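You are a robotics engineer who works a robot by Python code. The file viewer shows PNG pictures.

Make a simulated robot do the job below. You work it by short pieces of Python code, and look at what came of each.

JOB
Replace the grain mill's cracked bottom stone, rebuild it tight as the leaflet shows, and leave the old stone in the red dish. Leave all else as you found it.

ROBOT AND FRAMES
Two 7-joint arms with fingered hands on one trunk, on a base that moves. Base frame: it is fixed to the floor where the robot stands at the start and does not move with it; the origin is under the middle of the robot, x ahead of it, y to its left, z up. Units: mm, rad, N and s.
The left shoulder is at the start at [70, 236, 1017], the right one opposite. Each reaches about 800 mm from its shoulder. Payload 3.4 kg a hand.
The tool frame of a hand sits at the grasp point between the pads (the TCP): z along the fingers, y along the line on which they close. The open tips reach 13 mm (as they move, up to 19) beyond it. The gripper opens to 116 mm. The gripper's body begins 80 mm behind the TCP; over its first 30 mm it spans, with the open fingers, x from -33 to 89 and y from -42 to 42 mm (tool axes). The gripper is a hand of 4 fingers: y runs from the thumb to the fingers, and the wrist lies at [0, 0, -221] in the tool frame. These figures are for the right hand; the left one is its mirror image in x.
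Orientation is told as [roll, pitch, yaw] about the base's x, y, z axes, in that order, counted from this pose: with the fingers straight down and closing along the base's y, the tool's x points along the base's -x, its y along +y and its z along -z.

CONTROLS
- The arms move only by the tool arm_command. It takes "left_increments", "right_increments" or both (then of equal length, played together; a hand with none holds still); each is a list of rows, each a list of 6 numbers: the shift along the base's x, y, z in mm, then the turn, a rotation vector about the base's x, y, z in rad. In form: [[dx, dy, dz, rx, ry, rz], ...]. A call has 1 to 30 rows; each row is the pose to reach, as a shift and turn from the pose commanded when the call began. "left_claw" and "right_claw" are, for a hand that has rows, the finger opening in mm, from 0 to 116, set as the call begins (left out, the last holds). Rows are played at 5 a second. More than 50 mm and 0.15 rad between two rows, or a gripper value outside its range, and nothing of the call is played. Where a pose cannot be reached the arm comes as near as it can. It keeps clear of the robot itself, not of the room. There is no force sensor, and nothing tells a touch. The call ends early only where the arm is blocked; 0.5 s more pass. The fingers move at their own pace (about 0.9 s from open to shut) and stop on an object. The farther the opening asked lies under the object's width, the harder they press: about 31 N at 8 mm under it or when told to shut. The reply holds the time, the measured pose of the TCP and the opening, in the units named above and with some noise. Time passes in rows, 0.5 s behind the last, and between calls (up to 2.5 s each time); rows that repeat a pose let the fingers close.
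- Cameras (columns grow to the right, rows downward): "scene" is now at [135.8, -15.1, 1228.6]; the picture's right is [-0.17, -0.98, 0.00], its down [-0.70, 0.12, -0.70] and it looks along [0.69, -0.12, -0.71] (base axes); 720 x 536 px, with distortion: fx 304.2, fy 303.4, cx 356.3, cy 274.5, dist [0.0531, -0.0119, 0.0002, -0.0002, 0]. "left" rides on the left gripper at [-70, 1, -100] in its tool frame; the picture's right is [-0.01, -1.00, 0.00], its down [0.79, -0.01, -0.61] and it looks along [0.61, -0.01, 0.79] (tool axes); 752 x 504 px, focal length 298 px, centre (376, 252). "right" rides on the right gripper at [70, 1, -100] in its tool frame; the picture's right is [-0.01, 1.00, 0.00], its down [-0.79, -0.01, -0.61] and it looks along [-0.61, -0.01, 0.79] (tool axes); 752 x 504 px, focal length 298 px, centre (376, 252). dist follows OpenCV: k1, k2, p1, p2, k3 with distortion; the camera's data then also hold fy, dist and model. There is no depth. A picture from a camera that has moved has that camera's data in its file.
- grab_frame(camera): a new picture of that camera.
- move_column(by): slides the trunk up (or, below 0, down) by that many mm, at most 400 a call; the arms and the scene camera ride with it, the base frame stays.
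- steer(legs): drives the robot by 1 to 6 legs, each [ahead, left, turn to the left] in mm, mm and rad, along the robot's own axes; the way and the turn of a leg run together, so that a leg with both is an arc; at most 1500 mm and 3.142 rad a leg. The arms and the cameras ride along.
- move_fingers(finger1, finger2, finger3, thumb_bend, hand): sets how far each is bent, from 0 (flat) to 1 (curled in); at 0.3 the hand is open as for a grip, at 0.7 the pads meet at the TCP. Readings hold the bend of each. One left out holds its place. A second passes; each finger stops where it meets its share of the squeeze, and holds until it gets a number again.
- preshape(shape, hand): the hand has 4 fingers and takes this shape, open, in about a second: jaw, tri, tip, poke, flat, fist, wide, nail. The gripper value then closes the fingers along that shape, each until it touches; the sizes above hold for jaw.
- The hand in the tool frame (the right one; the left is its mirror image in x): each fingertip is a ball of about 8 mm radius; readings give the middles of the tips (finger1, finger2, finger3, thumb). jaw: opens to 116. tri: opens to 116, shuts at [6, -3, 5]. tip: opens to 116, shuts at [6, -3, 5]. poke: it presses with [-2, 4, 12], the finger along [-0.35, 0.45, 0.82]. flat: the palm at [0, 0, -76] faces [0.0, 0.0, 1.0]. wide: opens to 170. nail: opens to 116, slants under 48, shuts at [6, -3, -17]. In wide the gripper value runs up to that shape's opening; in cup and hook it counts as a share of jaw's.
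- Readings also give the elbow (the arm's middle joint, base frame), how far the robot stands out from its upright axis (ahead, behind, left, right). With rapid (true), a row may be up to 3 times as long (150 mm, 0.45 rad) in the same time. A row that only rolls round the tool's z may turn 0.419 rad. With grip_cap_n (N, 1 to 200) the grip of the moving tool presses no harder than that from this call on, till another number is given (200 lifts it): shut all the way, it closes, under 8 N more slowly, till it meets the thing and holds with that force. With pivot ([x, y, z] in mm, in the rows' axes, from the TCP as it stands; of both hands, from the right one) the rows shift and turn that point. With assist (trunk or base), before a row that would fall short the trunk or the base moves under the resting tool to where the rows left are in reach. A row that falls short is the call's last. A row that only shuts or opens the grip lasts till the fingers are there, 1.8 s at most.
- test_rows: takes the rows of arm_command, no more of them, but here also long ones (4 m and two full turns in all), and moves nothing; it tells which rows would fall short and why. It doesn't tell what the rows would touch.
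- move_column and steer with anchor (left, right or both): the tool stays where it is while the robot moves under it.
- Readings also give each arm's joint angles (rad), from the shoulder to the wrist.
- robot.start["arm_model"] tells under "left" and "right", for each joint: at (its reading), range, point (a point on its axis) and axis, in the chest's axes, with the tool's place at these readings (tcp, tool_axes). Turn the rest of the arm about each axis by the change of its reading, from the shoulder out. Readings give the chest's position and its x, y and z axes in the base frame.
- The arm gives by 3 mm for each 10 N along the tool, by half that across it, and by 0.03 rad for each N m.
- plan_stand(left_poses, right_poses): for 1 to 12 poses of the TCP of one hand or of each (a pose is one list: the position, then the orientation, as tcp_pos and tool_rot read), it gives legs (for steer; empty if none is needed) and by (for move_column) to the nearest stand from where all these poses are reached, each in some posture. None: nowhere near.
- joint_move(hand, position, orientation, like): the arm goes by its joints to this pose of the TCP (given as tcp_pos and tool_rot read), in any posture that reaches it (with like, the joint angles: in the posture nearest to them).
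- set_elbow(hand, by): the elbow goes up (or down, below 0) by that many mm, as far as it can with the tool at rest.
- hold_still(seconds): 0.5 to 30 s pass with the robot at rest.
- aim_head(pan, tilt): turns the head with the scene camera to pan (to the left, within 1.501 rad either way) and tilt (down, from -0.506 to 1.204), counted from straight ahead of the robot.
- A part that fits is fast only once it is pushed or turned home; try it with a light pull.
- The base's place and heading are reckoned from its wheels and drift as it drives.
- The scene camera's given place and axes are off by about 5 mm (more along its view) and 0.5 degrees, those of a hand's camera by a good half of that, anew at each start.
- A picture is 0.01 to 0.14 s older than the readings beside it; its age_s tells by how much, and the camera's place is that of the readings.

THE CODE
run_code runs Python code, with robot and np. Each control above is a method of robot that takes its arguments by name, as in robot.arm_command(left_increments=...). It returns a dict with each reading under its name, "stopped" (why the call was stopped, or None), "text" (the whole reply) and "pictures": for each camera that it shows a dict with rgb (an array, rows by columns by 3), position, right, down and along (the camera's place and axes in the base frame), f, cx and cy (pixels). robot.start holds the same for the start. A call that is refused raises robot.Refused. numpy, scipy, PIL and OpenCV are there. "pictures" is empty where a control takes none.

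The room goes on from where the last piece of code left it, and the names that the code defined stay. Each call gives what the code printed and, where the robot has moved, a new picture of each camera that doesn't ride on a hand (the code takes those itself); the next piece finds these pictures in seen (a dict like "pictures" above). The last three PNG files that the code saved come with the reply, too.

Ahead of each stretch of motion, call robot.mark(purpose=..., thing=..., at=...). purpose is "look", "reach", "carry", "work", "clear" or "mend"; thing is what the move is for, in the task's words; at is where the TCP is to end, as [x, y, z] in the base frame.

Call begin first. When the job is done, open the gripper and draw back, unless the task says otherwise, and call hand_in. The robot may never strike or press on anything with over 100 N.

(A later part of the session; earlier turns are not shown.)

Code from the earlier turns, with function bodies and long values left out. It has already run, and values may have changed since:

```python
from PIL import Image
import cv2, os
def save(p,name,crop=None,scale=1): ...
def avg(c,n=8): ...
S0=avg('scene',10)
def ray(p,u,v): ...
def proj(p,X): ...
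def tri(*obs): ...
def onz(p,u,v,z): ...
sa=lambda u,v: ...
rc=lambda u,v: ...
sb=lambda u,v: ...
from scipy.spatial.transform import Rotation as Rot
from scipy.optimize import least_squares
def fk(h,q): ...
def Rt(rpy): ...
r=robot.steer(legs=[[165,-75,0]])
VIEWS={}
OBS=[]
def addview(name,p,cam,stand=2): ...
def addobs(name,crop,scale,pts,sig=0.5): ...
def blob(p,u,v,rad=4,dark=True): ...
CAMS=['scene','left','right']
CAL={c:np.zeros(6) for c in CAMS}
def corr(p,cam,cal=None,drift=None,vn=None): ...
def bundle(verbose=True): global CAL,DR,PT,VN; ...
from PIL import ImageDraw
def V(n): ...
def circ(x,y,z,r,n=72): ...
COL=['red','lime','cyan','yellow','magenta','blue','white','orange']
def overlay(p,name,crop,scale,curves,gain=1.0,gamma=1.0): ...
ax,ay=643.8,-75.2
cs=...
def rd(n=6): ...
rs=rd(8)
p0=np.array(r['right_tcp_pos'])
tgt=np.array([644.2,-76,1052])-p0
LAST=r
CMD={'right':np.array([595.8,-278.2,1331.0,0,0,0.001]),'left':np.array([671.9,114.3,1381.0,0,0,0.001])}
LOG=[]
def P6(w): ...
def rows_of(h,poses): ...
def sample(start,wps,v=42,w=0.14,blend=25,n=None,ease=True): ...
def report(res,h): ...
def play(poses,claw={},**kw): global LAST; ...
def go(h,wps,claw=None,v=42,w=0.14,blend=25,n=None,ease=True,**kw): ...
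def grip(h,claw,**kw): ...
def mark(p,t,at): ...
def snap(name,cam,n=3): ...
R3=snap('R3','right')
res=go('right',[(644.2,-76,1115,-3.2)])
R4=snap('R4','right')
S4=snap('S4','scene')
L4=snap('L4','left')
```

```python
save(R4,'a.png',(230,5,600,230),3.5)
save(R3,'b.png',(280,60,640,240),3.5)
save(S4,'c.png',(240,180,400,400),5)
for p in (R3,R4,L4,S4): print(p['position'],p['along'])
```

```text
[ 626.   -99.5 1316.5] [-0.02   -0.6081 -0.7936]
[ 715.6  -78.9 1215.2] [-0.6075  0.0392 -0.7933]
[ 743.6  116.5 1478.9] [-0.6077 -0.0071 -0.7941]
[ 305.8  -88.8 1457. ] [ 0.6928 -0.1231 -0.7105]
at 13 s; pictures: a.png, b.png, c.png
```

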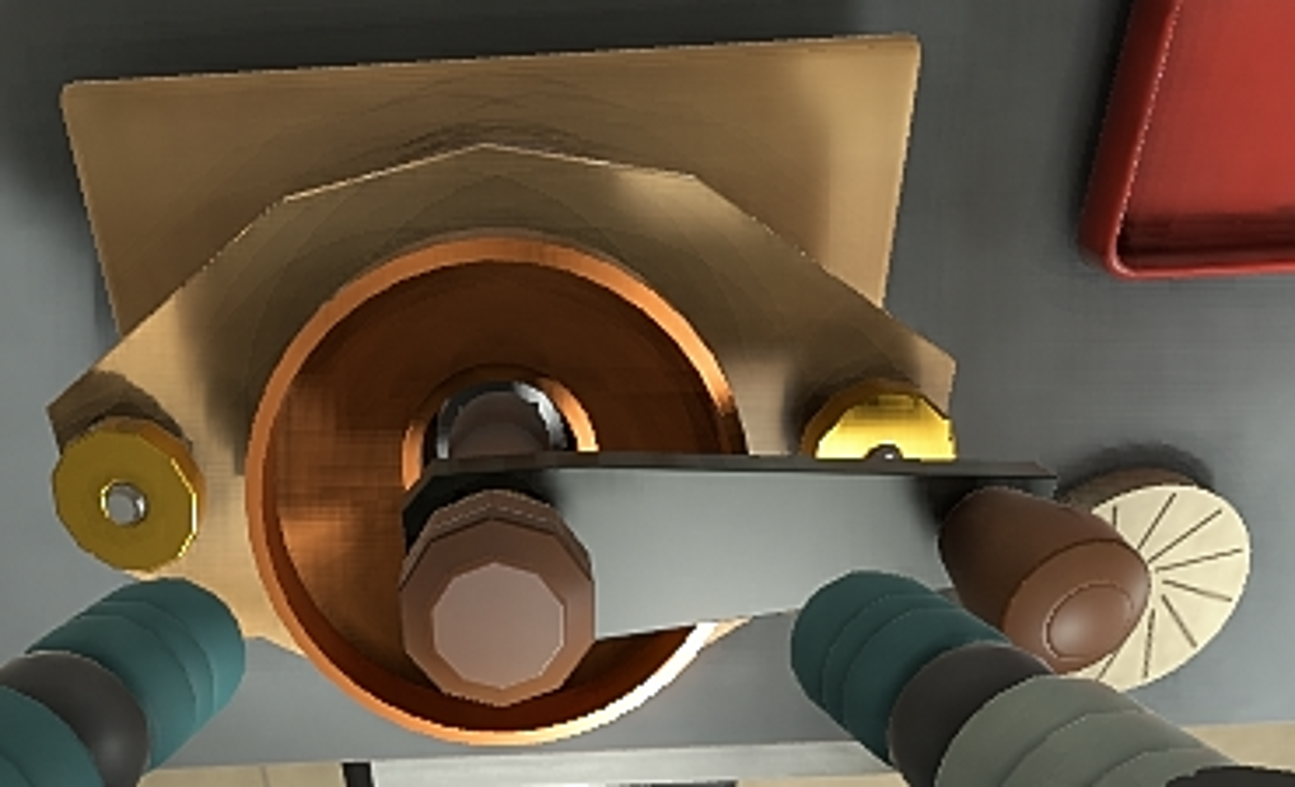

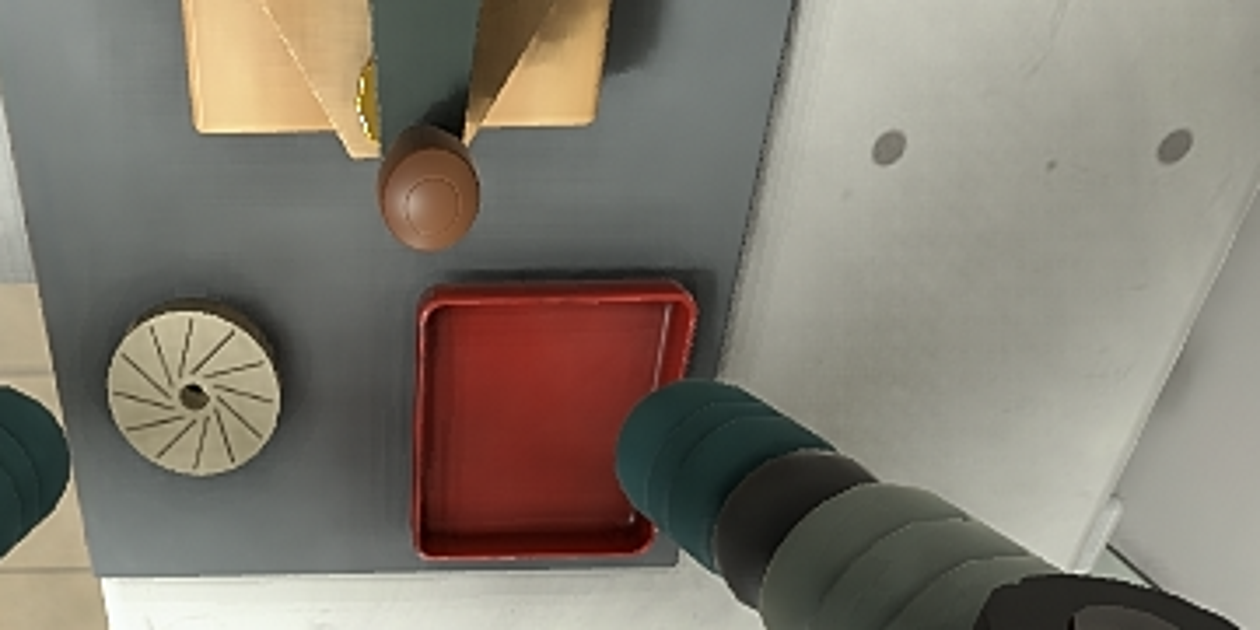

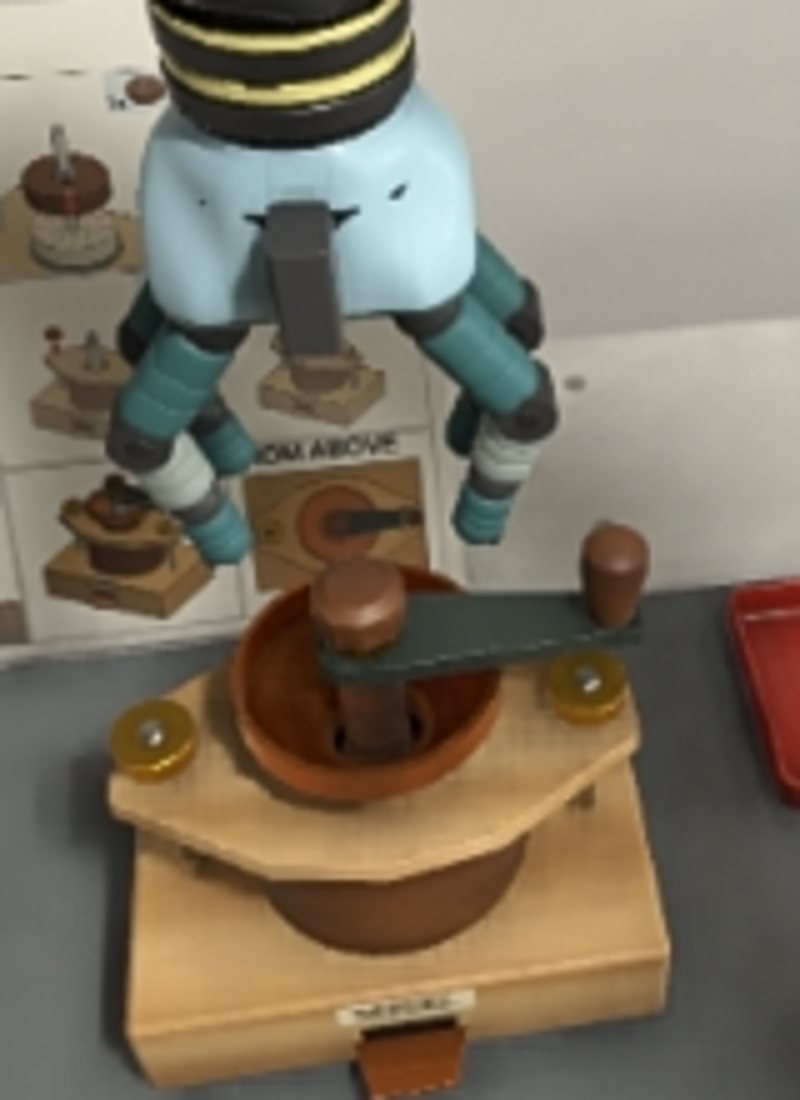

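```python
addobs('R4',(230,5),3.5,dict(studL=(124,505),knob=(498,626),BL=(66,88),BR=(915,38),htop=(1090,624)))
addobs('R3',(280,60),3.5,dict(FR=(198,130),BR=(592,122),htop=(433,202),hole=(194,396),dot1=(889,147),dot2=(1175,146)))
addobs('S4',(240,180),5,dict(studL=(153,734),studR=(587,678),FL=(127,1040),FR=(668,953)))
u,v=blob(R4,71/1.6,172/1.6,8); OBS.append(('R4','dot3',u,v,0.5))
import inspect
def bundle(verbose=True):
    global CAL,PT,DR,VN
    cnt={}
    for o in OBS: cnt.setdefault(o[1],[]).append(o)
    names=[k for k in cnt if len(cnt[k])>1]
    vs=sorted({o[0] for o in OBS if o[1] in names})
    X0=[PT[k] if k in PT else tri(*[(VIEWS[o[0]][0],o[2],o[3]) for o in cnt[k]])[0] for k in names]
    nv=len(vs)
    x0=np.concatenate([CAL['scene'],CAL['left'],CAL['right'],DR,np.zeros(6*nv),np.ravel(X0)])
    def un(x): return {c:x[6*i:6*i+6] for i,c in enumerate(CAMS)},x[18:21],{v:x[21+6*i:27+6*i] for i,v in enumerate(vs)},dict(zip(names,x[21+6*nv:].reshape(-1,3)))
    byv={v:[o for o in OBS if o[0]==v and o[1] in names] for v in vs}
    def res(x,raw=False):
        cal,dr,vn,pt=un(x); out=[]; lab=[]
        for v in vs:
            p,c,s=VIEWS[v]; q=corr(p,c,cal[c],dr if s==0 else None,vn[v])
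            os_=byv[v]; e=proj(q,[pt[o[1]] for o in os_])-np.array([[o[2],o[3]] for o in os_])
            if raw: lab+=[(v,o[1],ee.round(1)) for o,ee in zip(os_,e)]
            out.append((e/np.array([[o[4]] for o in os_])).ravel())
            out.append(vn[v]/np.array([.6,.6,.6,.0018,.0018,.0018]))
        if raw: return lab
        out.append(cal['scene']/np.array([4,4,8,.007,.007,.007]))
        for c in ('left','right'): out.append(cal[c]/np.array([2,2,3,.004,.004,.004]))
        out.append(dr/np.array([6,6,.008]))
        return np.concatenate(out)
    s=least_squares(res,x0,loss='soft_l1',f_scale=2,x_scale='jac',max_nfev=25)
    CAL,DR,VN,pt_=un(s.x); PT.update(pt_)
    cov=np.linalg.inv(s.jac.T@s.jac); sd=np.sqrt(np.diag(cov)); sc,sdr,_,sp=un(sd)
    if verbose:
        for c in CAMS: print(c,CAL[c],'sd',sc[c])
        for k in names:
            if not k.startswith('_'): print(k,PT[k].round(1),sp[k].round(1))
        print('big',[l for l in res(s.x,True) if np.abs(l[2]).max()>0.9])
bundle()
def toolcam(h,cal=True):
    s=1 if h=='right' else -1
    al=np.array([-0.6061*s,-0.0066,0.7954]); ri=np.array([-0.0109,1.0*s,0.0]); 
    if h=='left': ri=np.array([-0.0098,-1,0]); al=np.array([0.6065,-0.0058,0.7951])
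    ri=ri-al*(ri@al); ri/=np.linalg.norm(ri); dn=np.cross(al,ri)
    p=dict(position=np.array([70.*s,1,-100]),right=ri,down=dn,along=al,f=298.1,cx=376.,cy=252.)
    return corr(p,h) if cal else p
def onx(p,u,v,x):
    o,d=ray(p,u,v); return (o+d*(x-o[0])/d[0]).round(1)
TC=toolcam('right')
for n,(u,v) in dict(tipL=(446,305),dipL=(400,342),pipL=(268,440),mcpL=(325,680),tipR=(762,303),dipR=(812,340),pipR=(962,388)).items(): print(n,onx(TC,u/1.6-.5,v/1.6-.5,19 if n!='pipR' else 30))
for n,(u,v) in dict(tipL=(475,424),dipL=(438,470),tipR=(735,422),dipR=(773,467)).items(): print(n,onx(TC,u/1.6-.5,v/1.6-.5,-19))
print(LAST['right_fingertips'])
```

```text
scene [-3.6397  2.8231 12.9397 -0.0033  0.0062 -0.0029] sd [1.6587 2.1065 1.8489 0.0032 0.003  0.0029]
left [-2.5284  1.5424 -0.3214  0.0013 -0.0036 -0.0015] sd [1.6968 1.6303 2.0479 0.0028 0.0029 0.0028]
right [ 0.3185  0.8571  1.6382 -0.0001 -0.0004  0.0005] sd [0.6922 1.2686 1.664  0.0017 0.002  0.0023]
studL [647.2   4.9 998.1] [0.8 0.9 2.5]
knob [ 644.6  -73.  1062. ] [0.6 0.7 2.2]
FR [ 575.9 -169.4  912.4] [0.7 0.7 2.7]
FL [578.8  26.9 912.3] [0.9 1.1 2.8]
BR [ 712.7 -171.9  912.1] [0.7 0.8 3. ]
BL [716.7  26.8 902.3] [0.9 1.2 3.4]
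hole [ 556.9 -280.5  876. ] [0.8 0.8 2.8]
studR [ 641.5 -149.9 1000.3] [1.5 0.7 2.6]
dot1 [ 848.5 -197.9  848.6] [1.6 1.  3.4]
dot2 [ 965.7 -202.4  847.6] [2.4 1.2 3.7]
dot3 [663.6 294.9 850.9] [1.4 2.3 3.3]
htop [ 645.2 -157.8 1075.5] [0.7 0.7 2.5]
big []
tipL [ 19.  -36.3   4.7]
dipL [ 19.  -41.3 -12.6]
pipL [ 19.  -51.8 -43. ]
mcpL [ 19.  -26.3 -78.5]
tipR [19.  38.1  3.9]
dipR [ 19.   43.7 -13.5]
pipR [ 30.   50.  -46.1]
tipL [-19.  -36.4   6.4]
dipL [-19. -42. -12.]
tipR [-19.   38.3   6.3]
dipR [-19.   44.  -11.9]
[[19.1, 37.3, 5.1], [-18.8, 36.8, 4.7], [-19.3, -37.1, 5.0], [18.8, -38.9, 4.5]]
at 13 s; pictures: none, as the robot has not moved
```

```python
OBS[:]=[o for o in OBS if not (o[0]=='L2' and o[1]=='BL')]
AX=np.array([644.2,-73.0])
mark('reach','crank knob',[*AX,1057])
go('right',[(*AX,1095,-3.2),(*AX,1057,-3.2)],claw=40,v=22)
R5=snap('R5','right')
res=grip('right',0)
print(res['right_fingertips'],res['right_bend'])
R6=snap('R6','right')
save(R5,'a.png',(220,60,540,380),3); save(R6,'b.png',(220,60,540,380),3)
```

```text
right t=14.1 cmd=[ 644.2  -73.  1057. ] yaw=-3.200 err=[1.1 0.  0.1] rerr=[-0.002  0.003  0.004] w=39.8 q7=2.66 stop=None
right t=16.3 cmd=[ 644.2  -73.  1057. ] yaw=-3.200 err=[ 1.   1.  -2.7] rerr=[-0.002  0.003  0.002] w=6.5 q7=2.663 stop=None
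[[19.1, 6.7, 1.7], [-19.1, 6.8, 1.8], [-18.9, -7.3, 1.9], [20.1, -5.0, 2.0]] [0.71, 0.71, 0.71, 0.76]
at 16 s; pictures: scene, a.png, b.png
```

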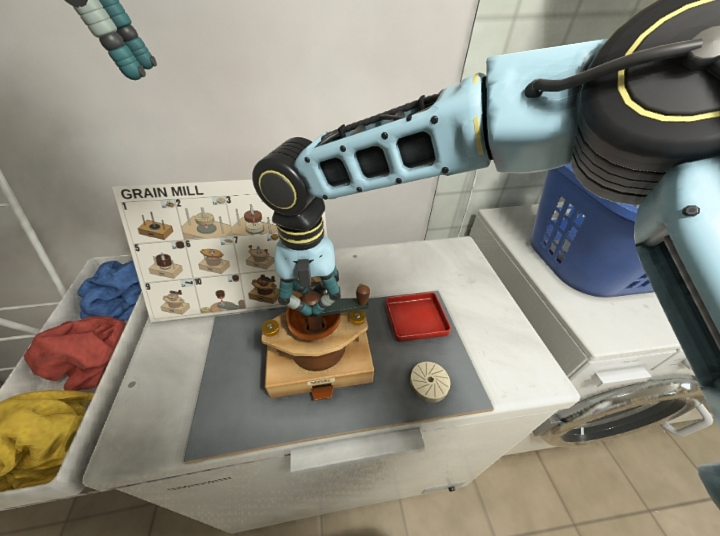

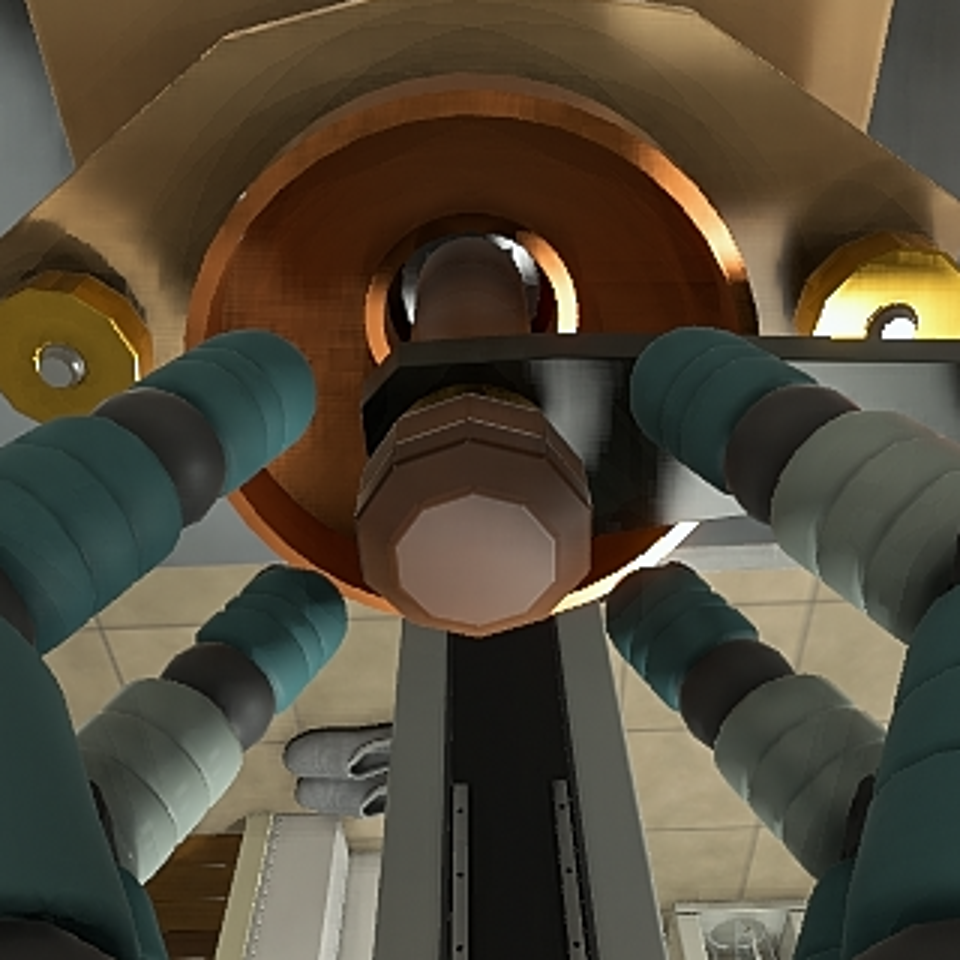

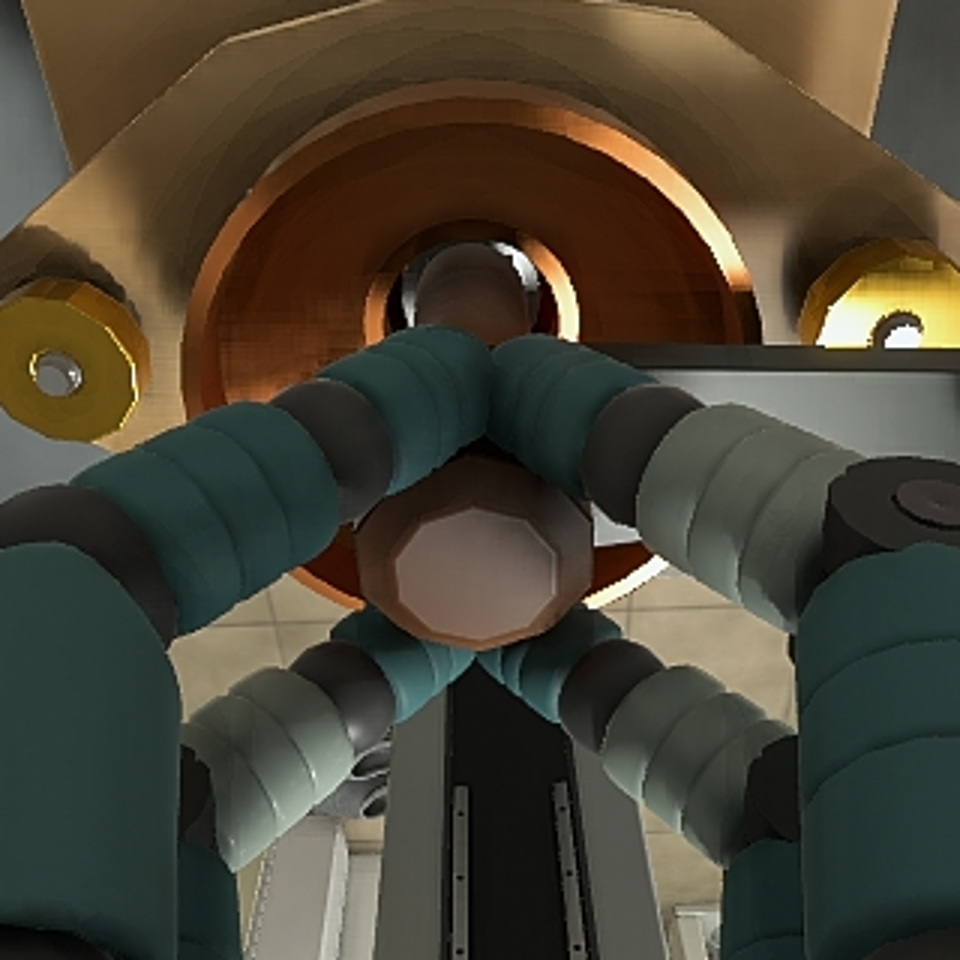

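```python
addobs('R5',(220,60),3,dict(studL=(62,368),knob=(475,559),studR=(897,322)))
addobs('R6',(220,60),3,dict(studL=(57,376),knob=(476,570),studR=(902,332)))
bundle()
TC=toolcam('right')
for nm in ('R5','R6'):
    q=V(nm); print(nm,VN[nm])
q=V('R5'); k=PT['knob']
for (u,v) in [(475,492),(472,438),(470,418),(470,393),(470,385)]:
    print((u,v),[onx(q,220+u/3-.5,60+v/3-.5,k[0]+rr)[2] for rr in (10.5,13,15,16.3)])
print('top face',[onz(q,220+u/3-.5,60+v/3-.5,k[2])-k for u,v in [(475,492),(480,627),(395,540),(555,538)]])
print('shoulder',[onz(q,220+u/3-.5,60+v/3-.5,k[2]-4)-k for u,v in [(472,438),(480,637),(358,520),(590,510)]])
print('crank',[onz(q,220+u/3-.5,60+v/3-.5,1039) for u,v in [(400,367),(365,410),(900,362)]])
save(R5,'a.png',(320,160,440,290),8)
a=np.clip(255*(R5['rgb']/255)**0.6,0,255); save(a,'a.png',(320,160,440,290),8)
a=np.clip(255*(S0['rgb']/255)**0.6,0,255); save(a,'b.png',(318,100,358,145),24)
```

```text
scene [-4.1952  1.8322 13.1296 -0.0038  0.0066 -0.0037] sd [1.6555 2.0581 1.829  0.0032 0.003  0.0029]
left [-2.5596  1.5482 -0.1762  0.0015 -0.0033 -0.0012] sd [1.6657 1.6222 2.0317 0.0028 0.0028 0.0028]
right [ 0.6152  0.7567  1.7572 -0.0005 -0.0004  0.001 ] sd [0.6394 1.2535 1.6463 0.0017 0.002  0.0023]
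studL [647.3   4.7 998.8] [0.7 0.8 2.3]
knob [ 644.7  -72.7 1062.6] [0.6 0.6 2.1]
FR [ 576.2 -169.3  913.3] [0.7 0.6 2.5]
FL [579.2  26.7 913.1] [0.9 1.  2.6]
BR [ 712.7 -171.7  913. ] [0.6 0.7 2.8]
hole [ 557.3 -280.2  877. ] [0.8 0.7 2.6]
studR [ 645.4 -150.3  998.3] [0.6 0.5 2.2]
dot1 [ 848.2 -197.9  849.7] [1.5 0.9 3.1]
dot2 [ 965.2 -202.4  848.8] [2.2 1.2 3.4]
dot3 [663.8 294.4 851.6] [1.4 2.1 3.1]
htop [ 645.3 -157.6 1075.9] [0.6 0.6 2.4]
big []
R5 [ 0.0035 -0.6042 -0.2086 -0.0002  0.0006 -0.0006]
R6 [-0.0389  0.0088 -0.0279  0.0002 -0.0006  0.0003]
(475, 492) [np.float64(1063.5), np.float64(1067.5), np.float64(1070.7), np.float64(1072.7)]
(472, 438) [np.float64(1049.9), np.float64(1054.5), np.float64(1058.1), np.float64(1060.5)]
(470, 418) [np.float64(1044.1), np.float64(1049.0), np.float64(1052.8), np.float64(1055.3)]
(470, 393) [np.float64(1036.3), np.float64(1041.5), np.float64(1045.6), np.float64(1048.3)]
(470, 385) [np.float64(1033.7), np.float64(1039.0), np.float64(1043.2), np.float64(1045.9)]
top face [array([ 9.9624, -0.5108, -0.0068]), array([-11.8376,   0.1892,  -0.0068]), array([ 3.4624, 10.1892, -0.0068]), array([  2.3624, -10.2108,  -0.0068])]
shoulder [array([15.2624, -0.5108, -4.0068]), array([-17.2376,   0.4892,  -4.0068]), array([ 4.1624, 15.1892, -4.0068]), array([  3.6624, -15.1108,  -4.0068])]
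crank [array([ 661.1,  -63.2, 1039. ]), array([ 654.9,  -57.4, 1039. ]), array([ 657.2, -132.9, 1039. ])]
at 16 s; pictures: a.png, b.png
```

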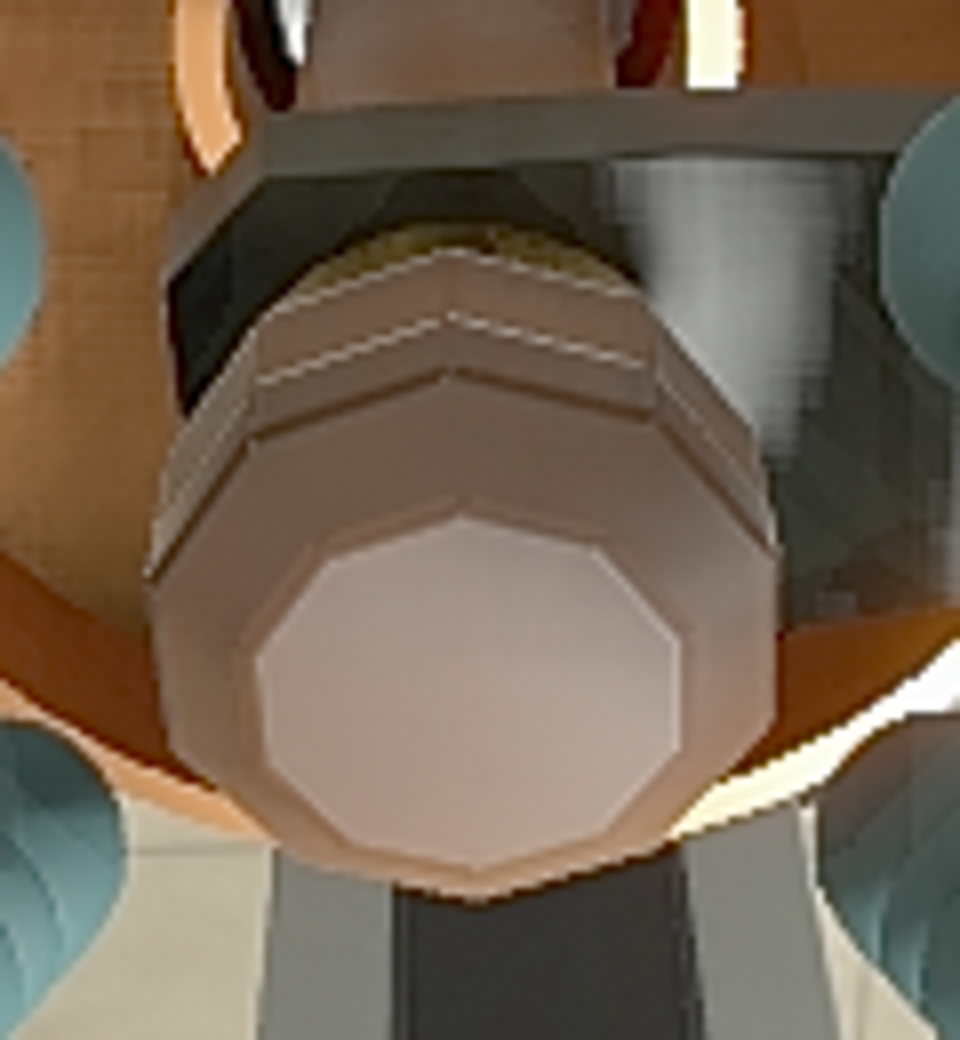

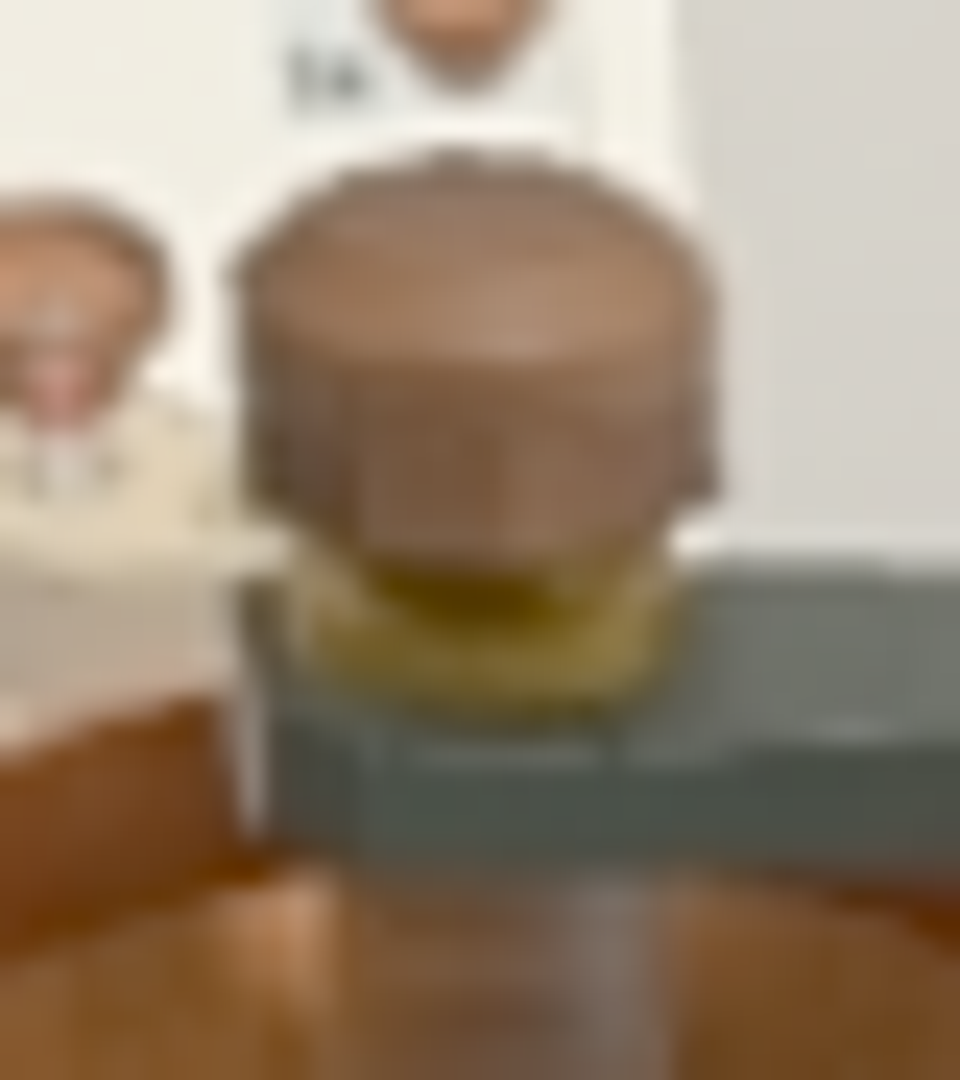

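```python
def spin(h,dyaw,dz=0,step=0.40,claw=None,**kw):
    n=int(np.ceil(abs(dyaw)/step)); c=CMD[h].copy(); ps=[]
    for i in range(1,n+1):
        p=c.copy(); p[5]+=dyaw*i/n; p[2]+=dz*i/n; ps.append(p)
    return play({h:ps},{h:claw},**kw)
mark('work','crank knob',[*AX,1057])
res=spin('right',0.94,step=0.25)
print(res['right_fingertips'])
R7=snap('R7','right'); L7=snap('L7','left'); S7=snap('S7','scene')
save(R7,'a.png',(220,60,540,380),3)
def pair(a,b,crop,scale,name,gamma=1):
    ims=[Image.fromarray(np.clip(255*(x['rgb']/255)**gamma,0,255).astype(np.uint8)).crop(crop) for x in (a,b)]
    ims=[i.resize((int(i.width*scale),int(i.height*scale)),Image.BICUBIC) for i in ims]
    o=Image.new('RGB',(ims[0].width*2,ims[0].height)); o.paste(ims[0],(0,0)); o.paste(ims[1],(ims[0].width,0)); o.save(name)
pair(S4,S7,(240,240,400,410),4,'b.png')
```

```text
right t=17.7 cmd=[ 644.2  -73.  1057. ] yaw=-2.260 err=[ 1.9 -1.3  0.2] rerr=[-0.002  0.003 -0.   ] w=1.2 q7=1.789 stop=None
[[19.0, 7.8, 2.9], [-18.9, -2.9, -2.4], [-19.0, -6.9, 3.3], [21.2, 3.6, -1.0]]
at 18 s; pictures: scene, a.png, b.png
```

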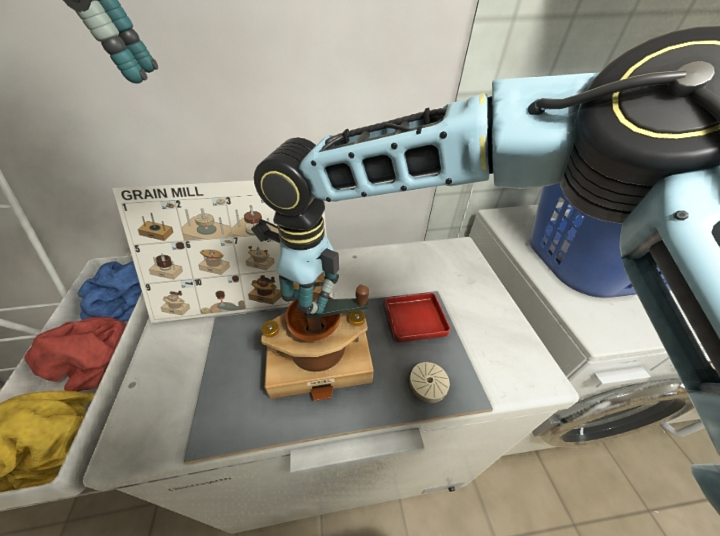

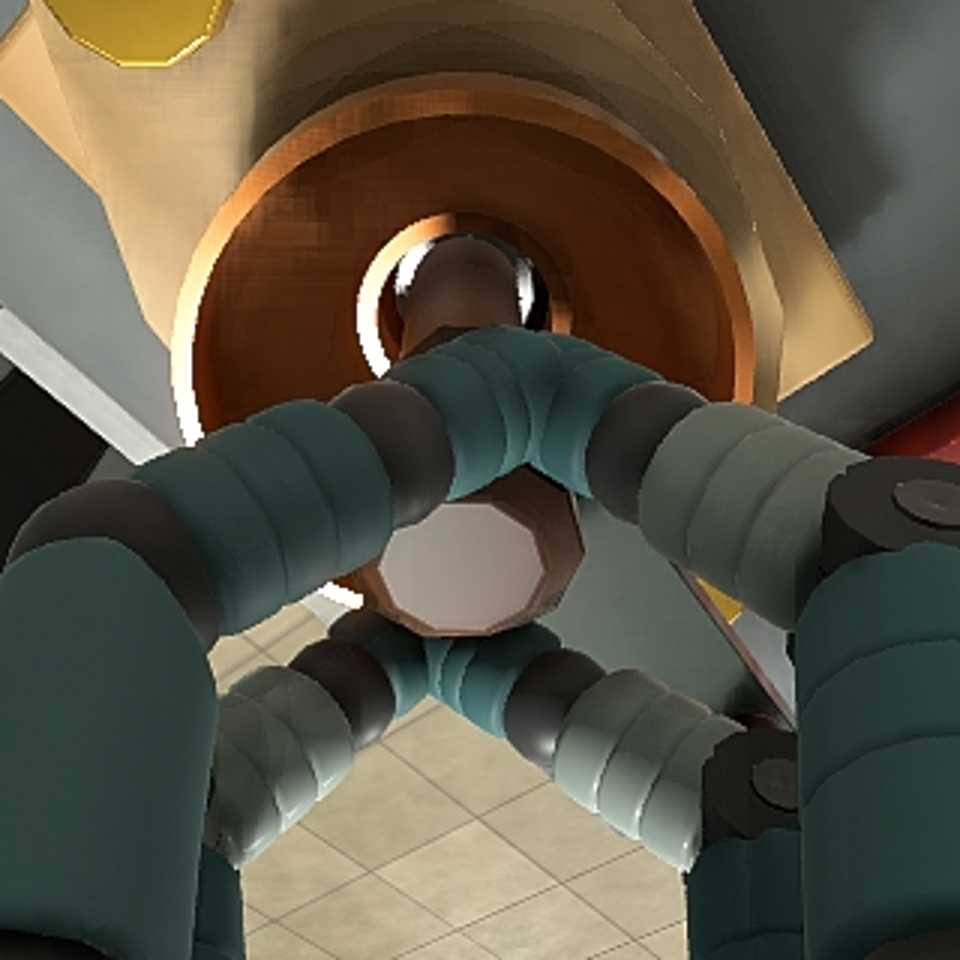

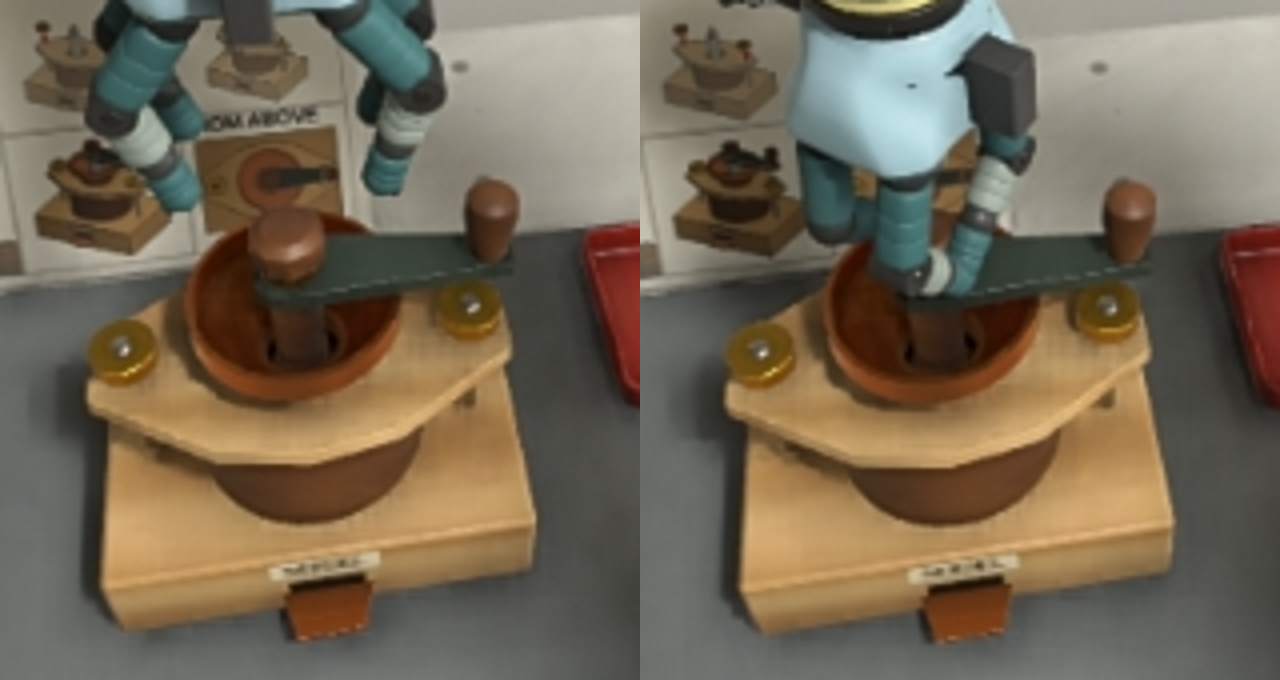

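```python
def topview(p,cx,cy,z,half=22,res=12,gamma=0.7):
    n=int(2*half*res); xs=cx+half-(np.arange(n)+.5)/res; ys=cy+half-(np.arange(n)+.5)/res
    X,Y=np.meshgrid(xs,ys,indexing='ij')
    uv=proj(p,np.stack([X.ravel(),Y.ravel(),np.full(X.size,z)],1)).astype(np.float32)
    im=cv2.remap(p['rgb'].astype(np.float32),uv[:,0].reshape(n,n),uv[:,1].reshape(n,n),cv2.INTER_CUBIC)
    im=np.clip(255*(np.clip(im,0,255)/255)**gamma,0,255).astype(np.uint8)
    im=np.ascontiguousarray(im); cv2.drawMarker(im,(n//2,n//2),(0,255,0),cv2.MARKER_CROSS,14,1)
    return im
Image.fromarray(np.hstack([topview(V(n),644.7,-72.7,1062.6,18) for n in ('R5','R6','R7')])).save('a.png')
print(LAST['right_bend'])
```

```text
[0.7, 0.76, 0.71, 0.78]
at 18 s; pictures: a.png
```

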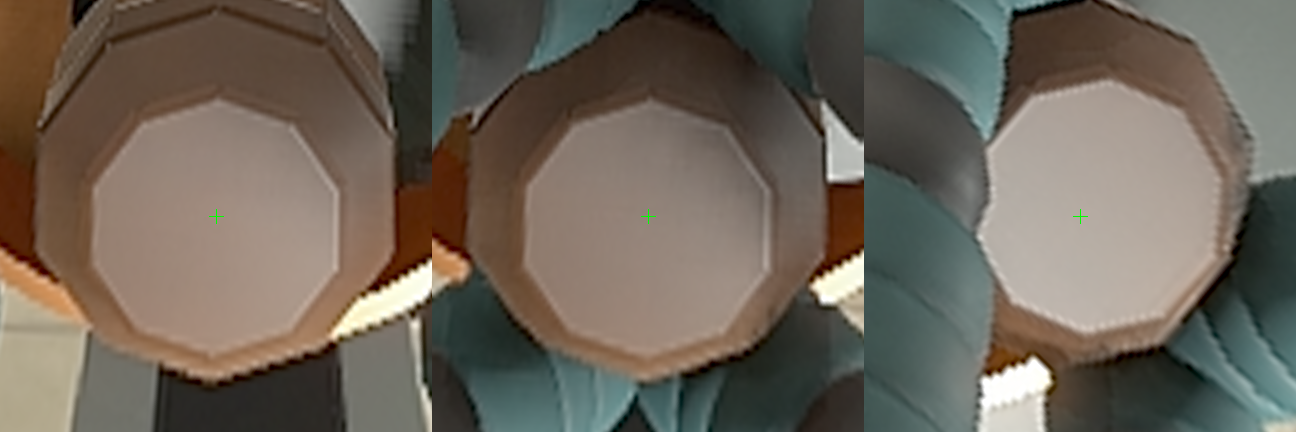

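```python
def at(P,yaw,px=0,py=0):
    # TCP pose (x,y,z,yaw) that puts tool point (px,py) over P
    c,s=np.cos(yaw),np.sin(yaw)
    return (P[0]+px*c+py*s,P[1]+px*s-py*c,P[2],yaw)
def orbit(h,P,px,yaw1,z1=None,step=0.147,claw=None,py=0,**kw):
    y0=CMD[h][5]; z0=CMD[h][2]; z1=z0 if z1 is None else z1
    n=int(np.ceil(abs(yaw1-y0)/step))
    ps=[P6(at((P[0],P[1],z0+(z1-z0)*i/n),y0+(yaw1-y0)*i/n,px,py)) for i in range(1,n+1)]
    return play({h:ps},{h:claw},**kw)
AX=np.array([643.6,-72.7])
mark('mend','crank knob',at((*AX,1057),-3.3,-19))
grip('right',48)
go('right',[at((*AX,1057),-3.3,-19)])
R8=snap('R8','right')
res=grip('right',0)
print(res['right_fingertips'],res['right_bend'])
R9=snap('R9','right')
pair(R8,R9,(250,110,510,390),2.6,'a.png',0.8)
```

```text
right t=19.1 cmd=[ 644.2  -73.  1057. ] yaw=-2.260 err=[0.  0.7 0.3] rerr=[ 0.     0.004 -0.   ] w=48.1 q7=1.787 stop=None
right t=21.8 cmd=[ 662.4  -75.7 1057. ] yaw=-3.300 err=[0.9 0.9 0.2] rerr=[-0.002 -0.002  0.003] w=48.1 q7=2.707 stop=None
right t=27.0 cmd=[ 662.4  -75.7 1057. ] yaw=-3.300 err=[ 1.1  1.1 -0.1] rerr=[-0.002 -0.003  0.002] w=5.1 q7=2.709 stop=None
[[18.3, 7.0, 4.2], [-19.0, 20.3, 3.9], [-18.9, -19.5, 4.2], [18.5, -1.9, 2.9]] [0.71, 0.62, 0.62, 0.7]
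at 27 s; pictures: scene, a.png
```

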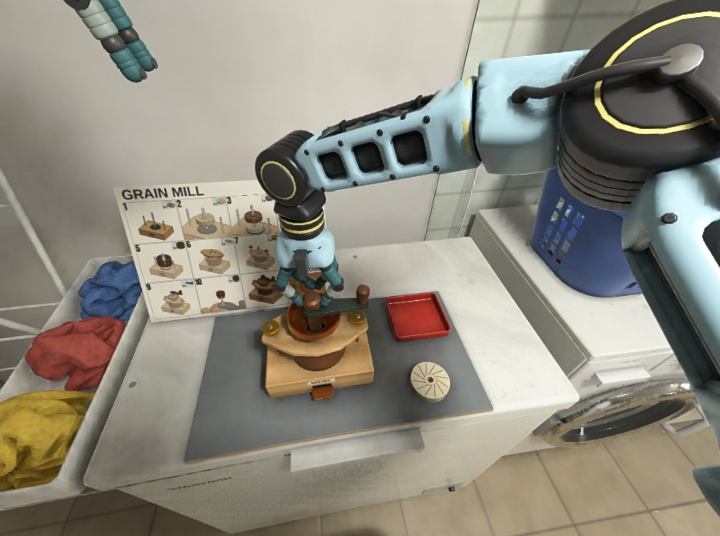

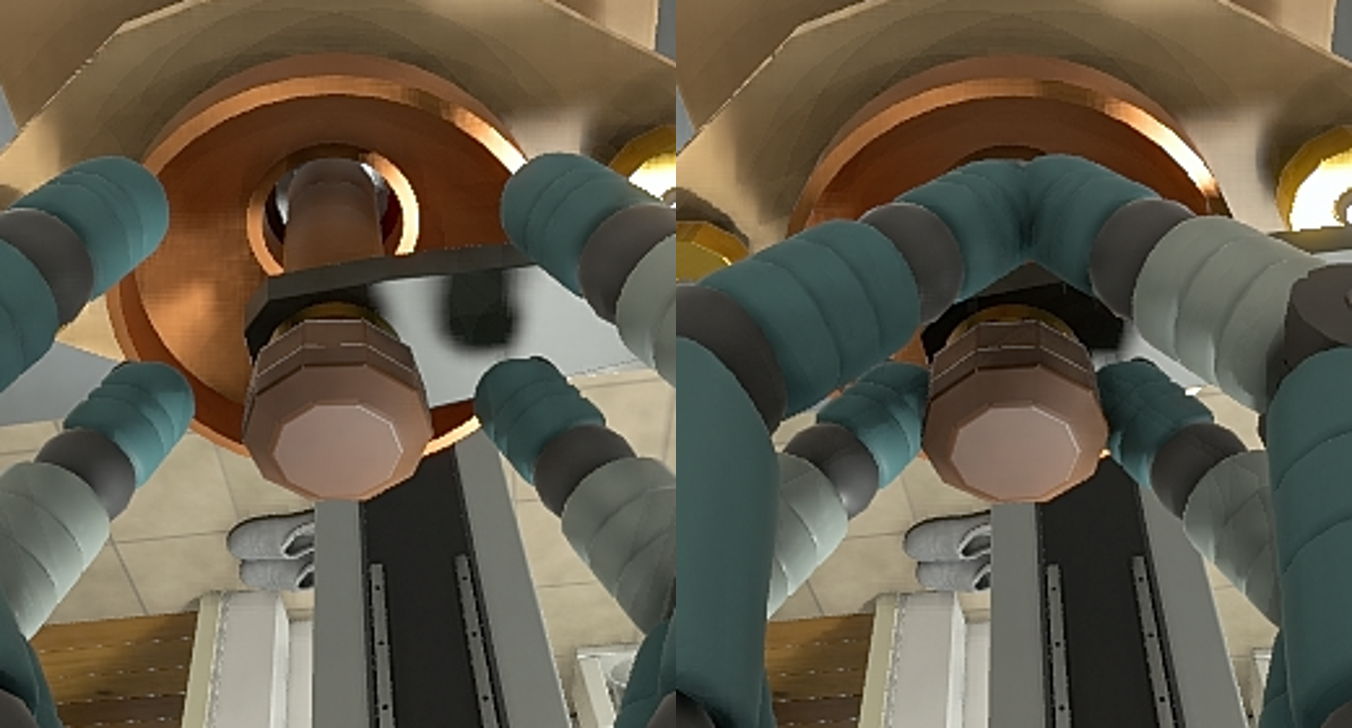

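```python
AX=np.array([643.2,-73.3])
mark('work','crank knob',at((*AX,1057),-2.36,-19))
res=orbit('right',AX,-19,-2.36,step=0.12)
print(res['right_fingertips'],res['right_bend'])
R10=snap('R10','right')
pair(R9,R10,(250,110,510,390),2.6,'a.png',0.8)
```

```text
right t=29.2 cmd=[ 656.7  -59.9 1057. ] yaw=-2.360 err=[ 1.6  1.3 -0.1] rerr=[-0.001 -0.003  0.003] w=5.1 q7=1.862 stop=None
[[18.3, 7.0, 4.2], [-19.0, 20.3, 3.9], [-18.9, -19.5, 4.2], [18.5, -1.9, 2.9]] [0.71, 0.62, 0.63, 0.7]
at 29 s; pictures: scene, a.png
```

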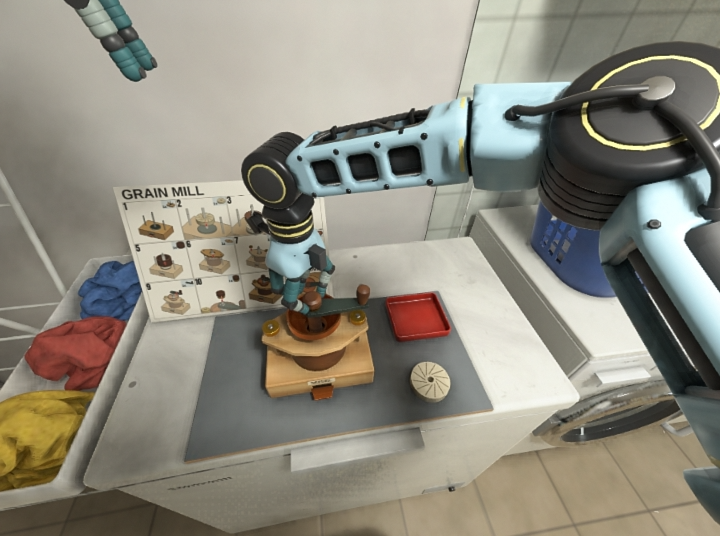

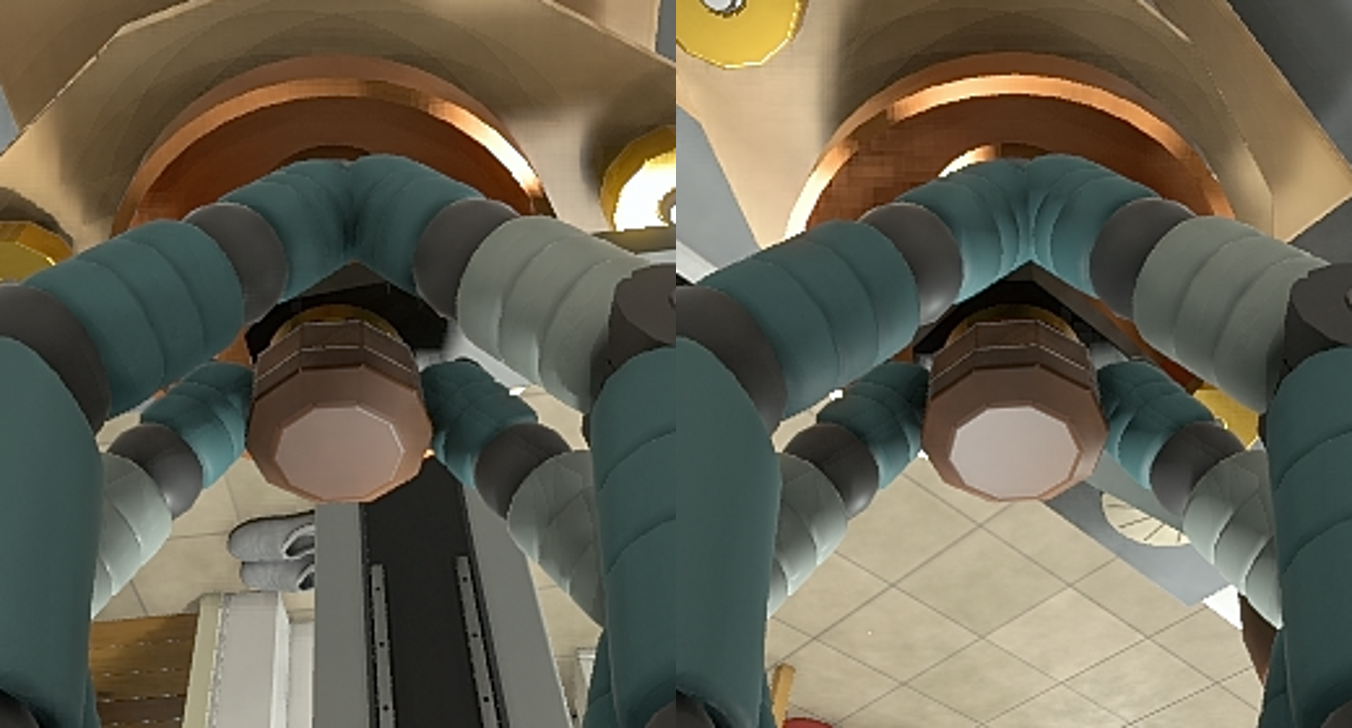

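```python
CMD['right'][:3]+=[0.7,0.5,0.3]
AX=np.array([644.4,-72.5])
mark('work','crank knob',at((*AX,1060),2.5,-19))
res=orbit('right',AX,-19,0.0,z1=1059)
print(res['right_fingertips'],res['right_bend'])
R11=snap('R11','right')
pair(R10,R11,(250,110,510,390),2.6,'a.png',0.8)
save(R11,'b.png',None,1.6)
```

```text
right t=33.0 cmd=[ 625.4  -72.5 1059. ] yaw=0.000 err=[ 0.1 -0.4 -1.5] rerr=[0.006 0.006 0.004] w=5.1 q7=-0.337 stop=None
[[18.3, 7.0, 4.2], [-19.0, 20.3, 3.9], [-18.9, -19.5, 4.2], [18.5, -1.9, 2.9]] [0.71, 0.62, 0.63, 0.7]
at 33 s; pictures: scene, a.png, b.png
```

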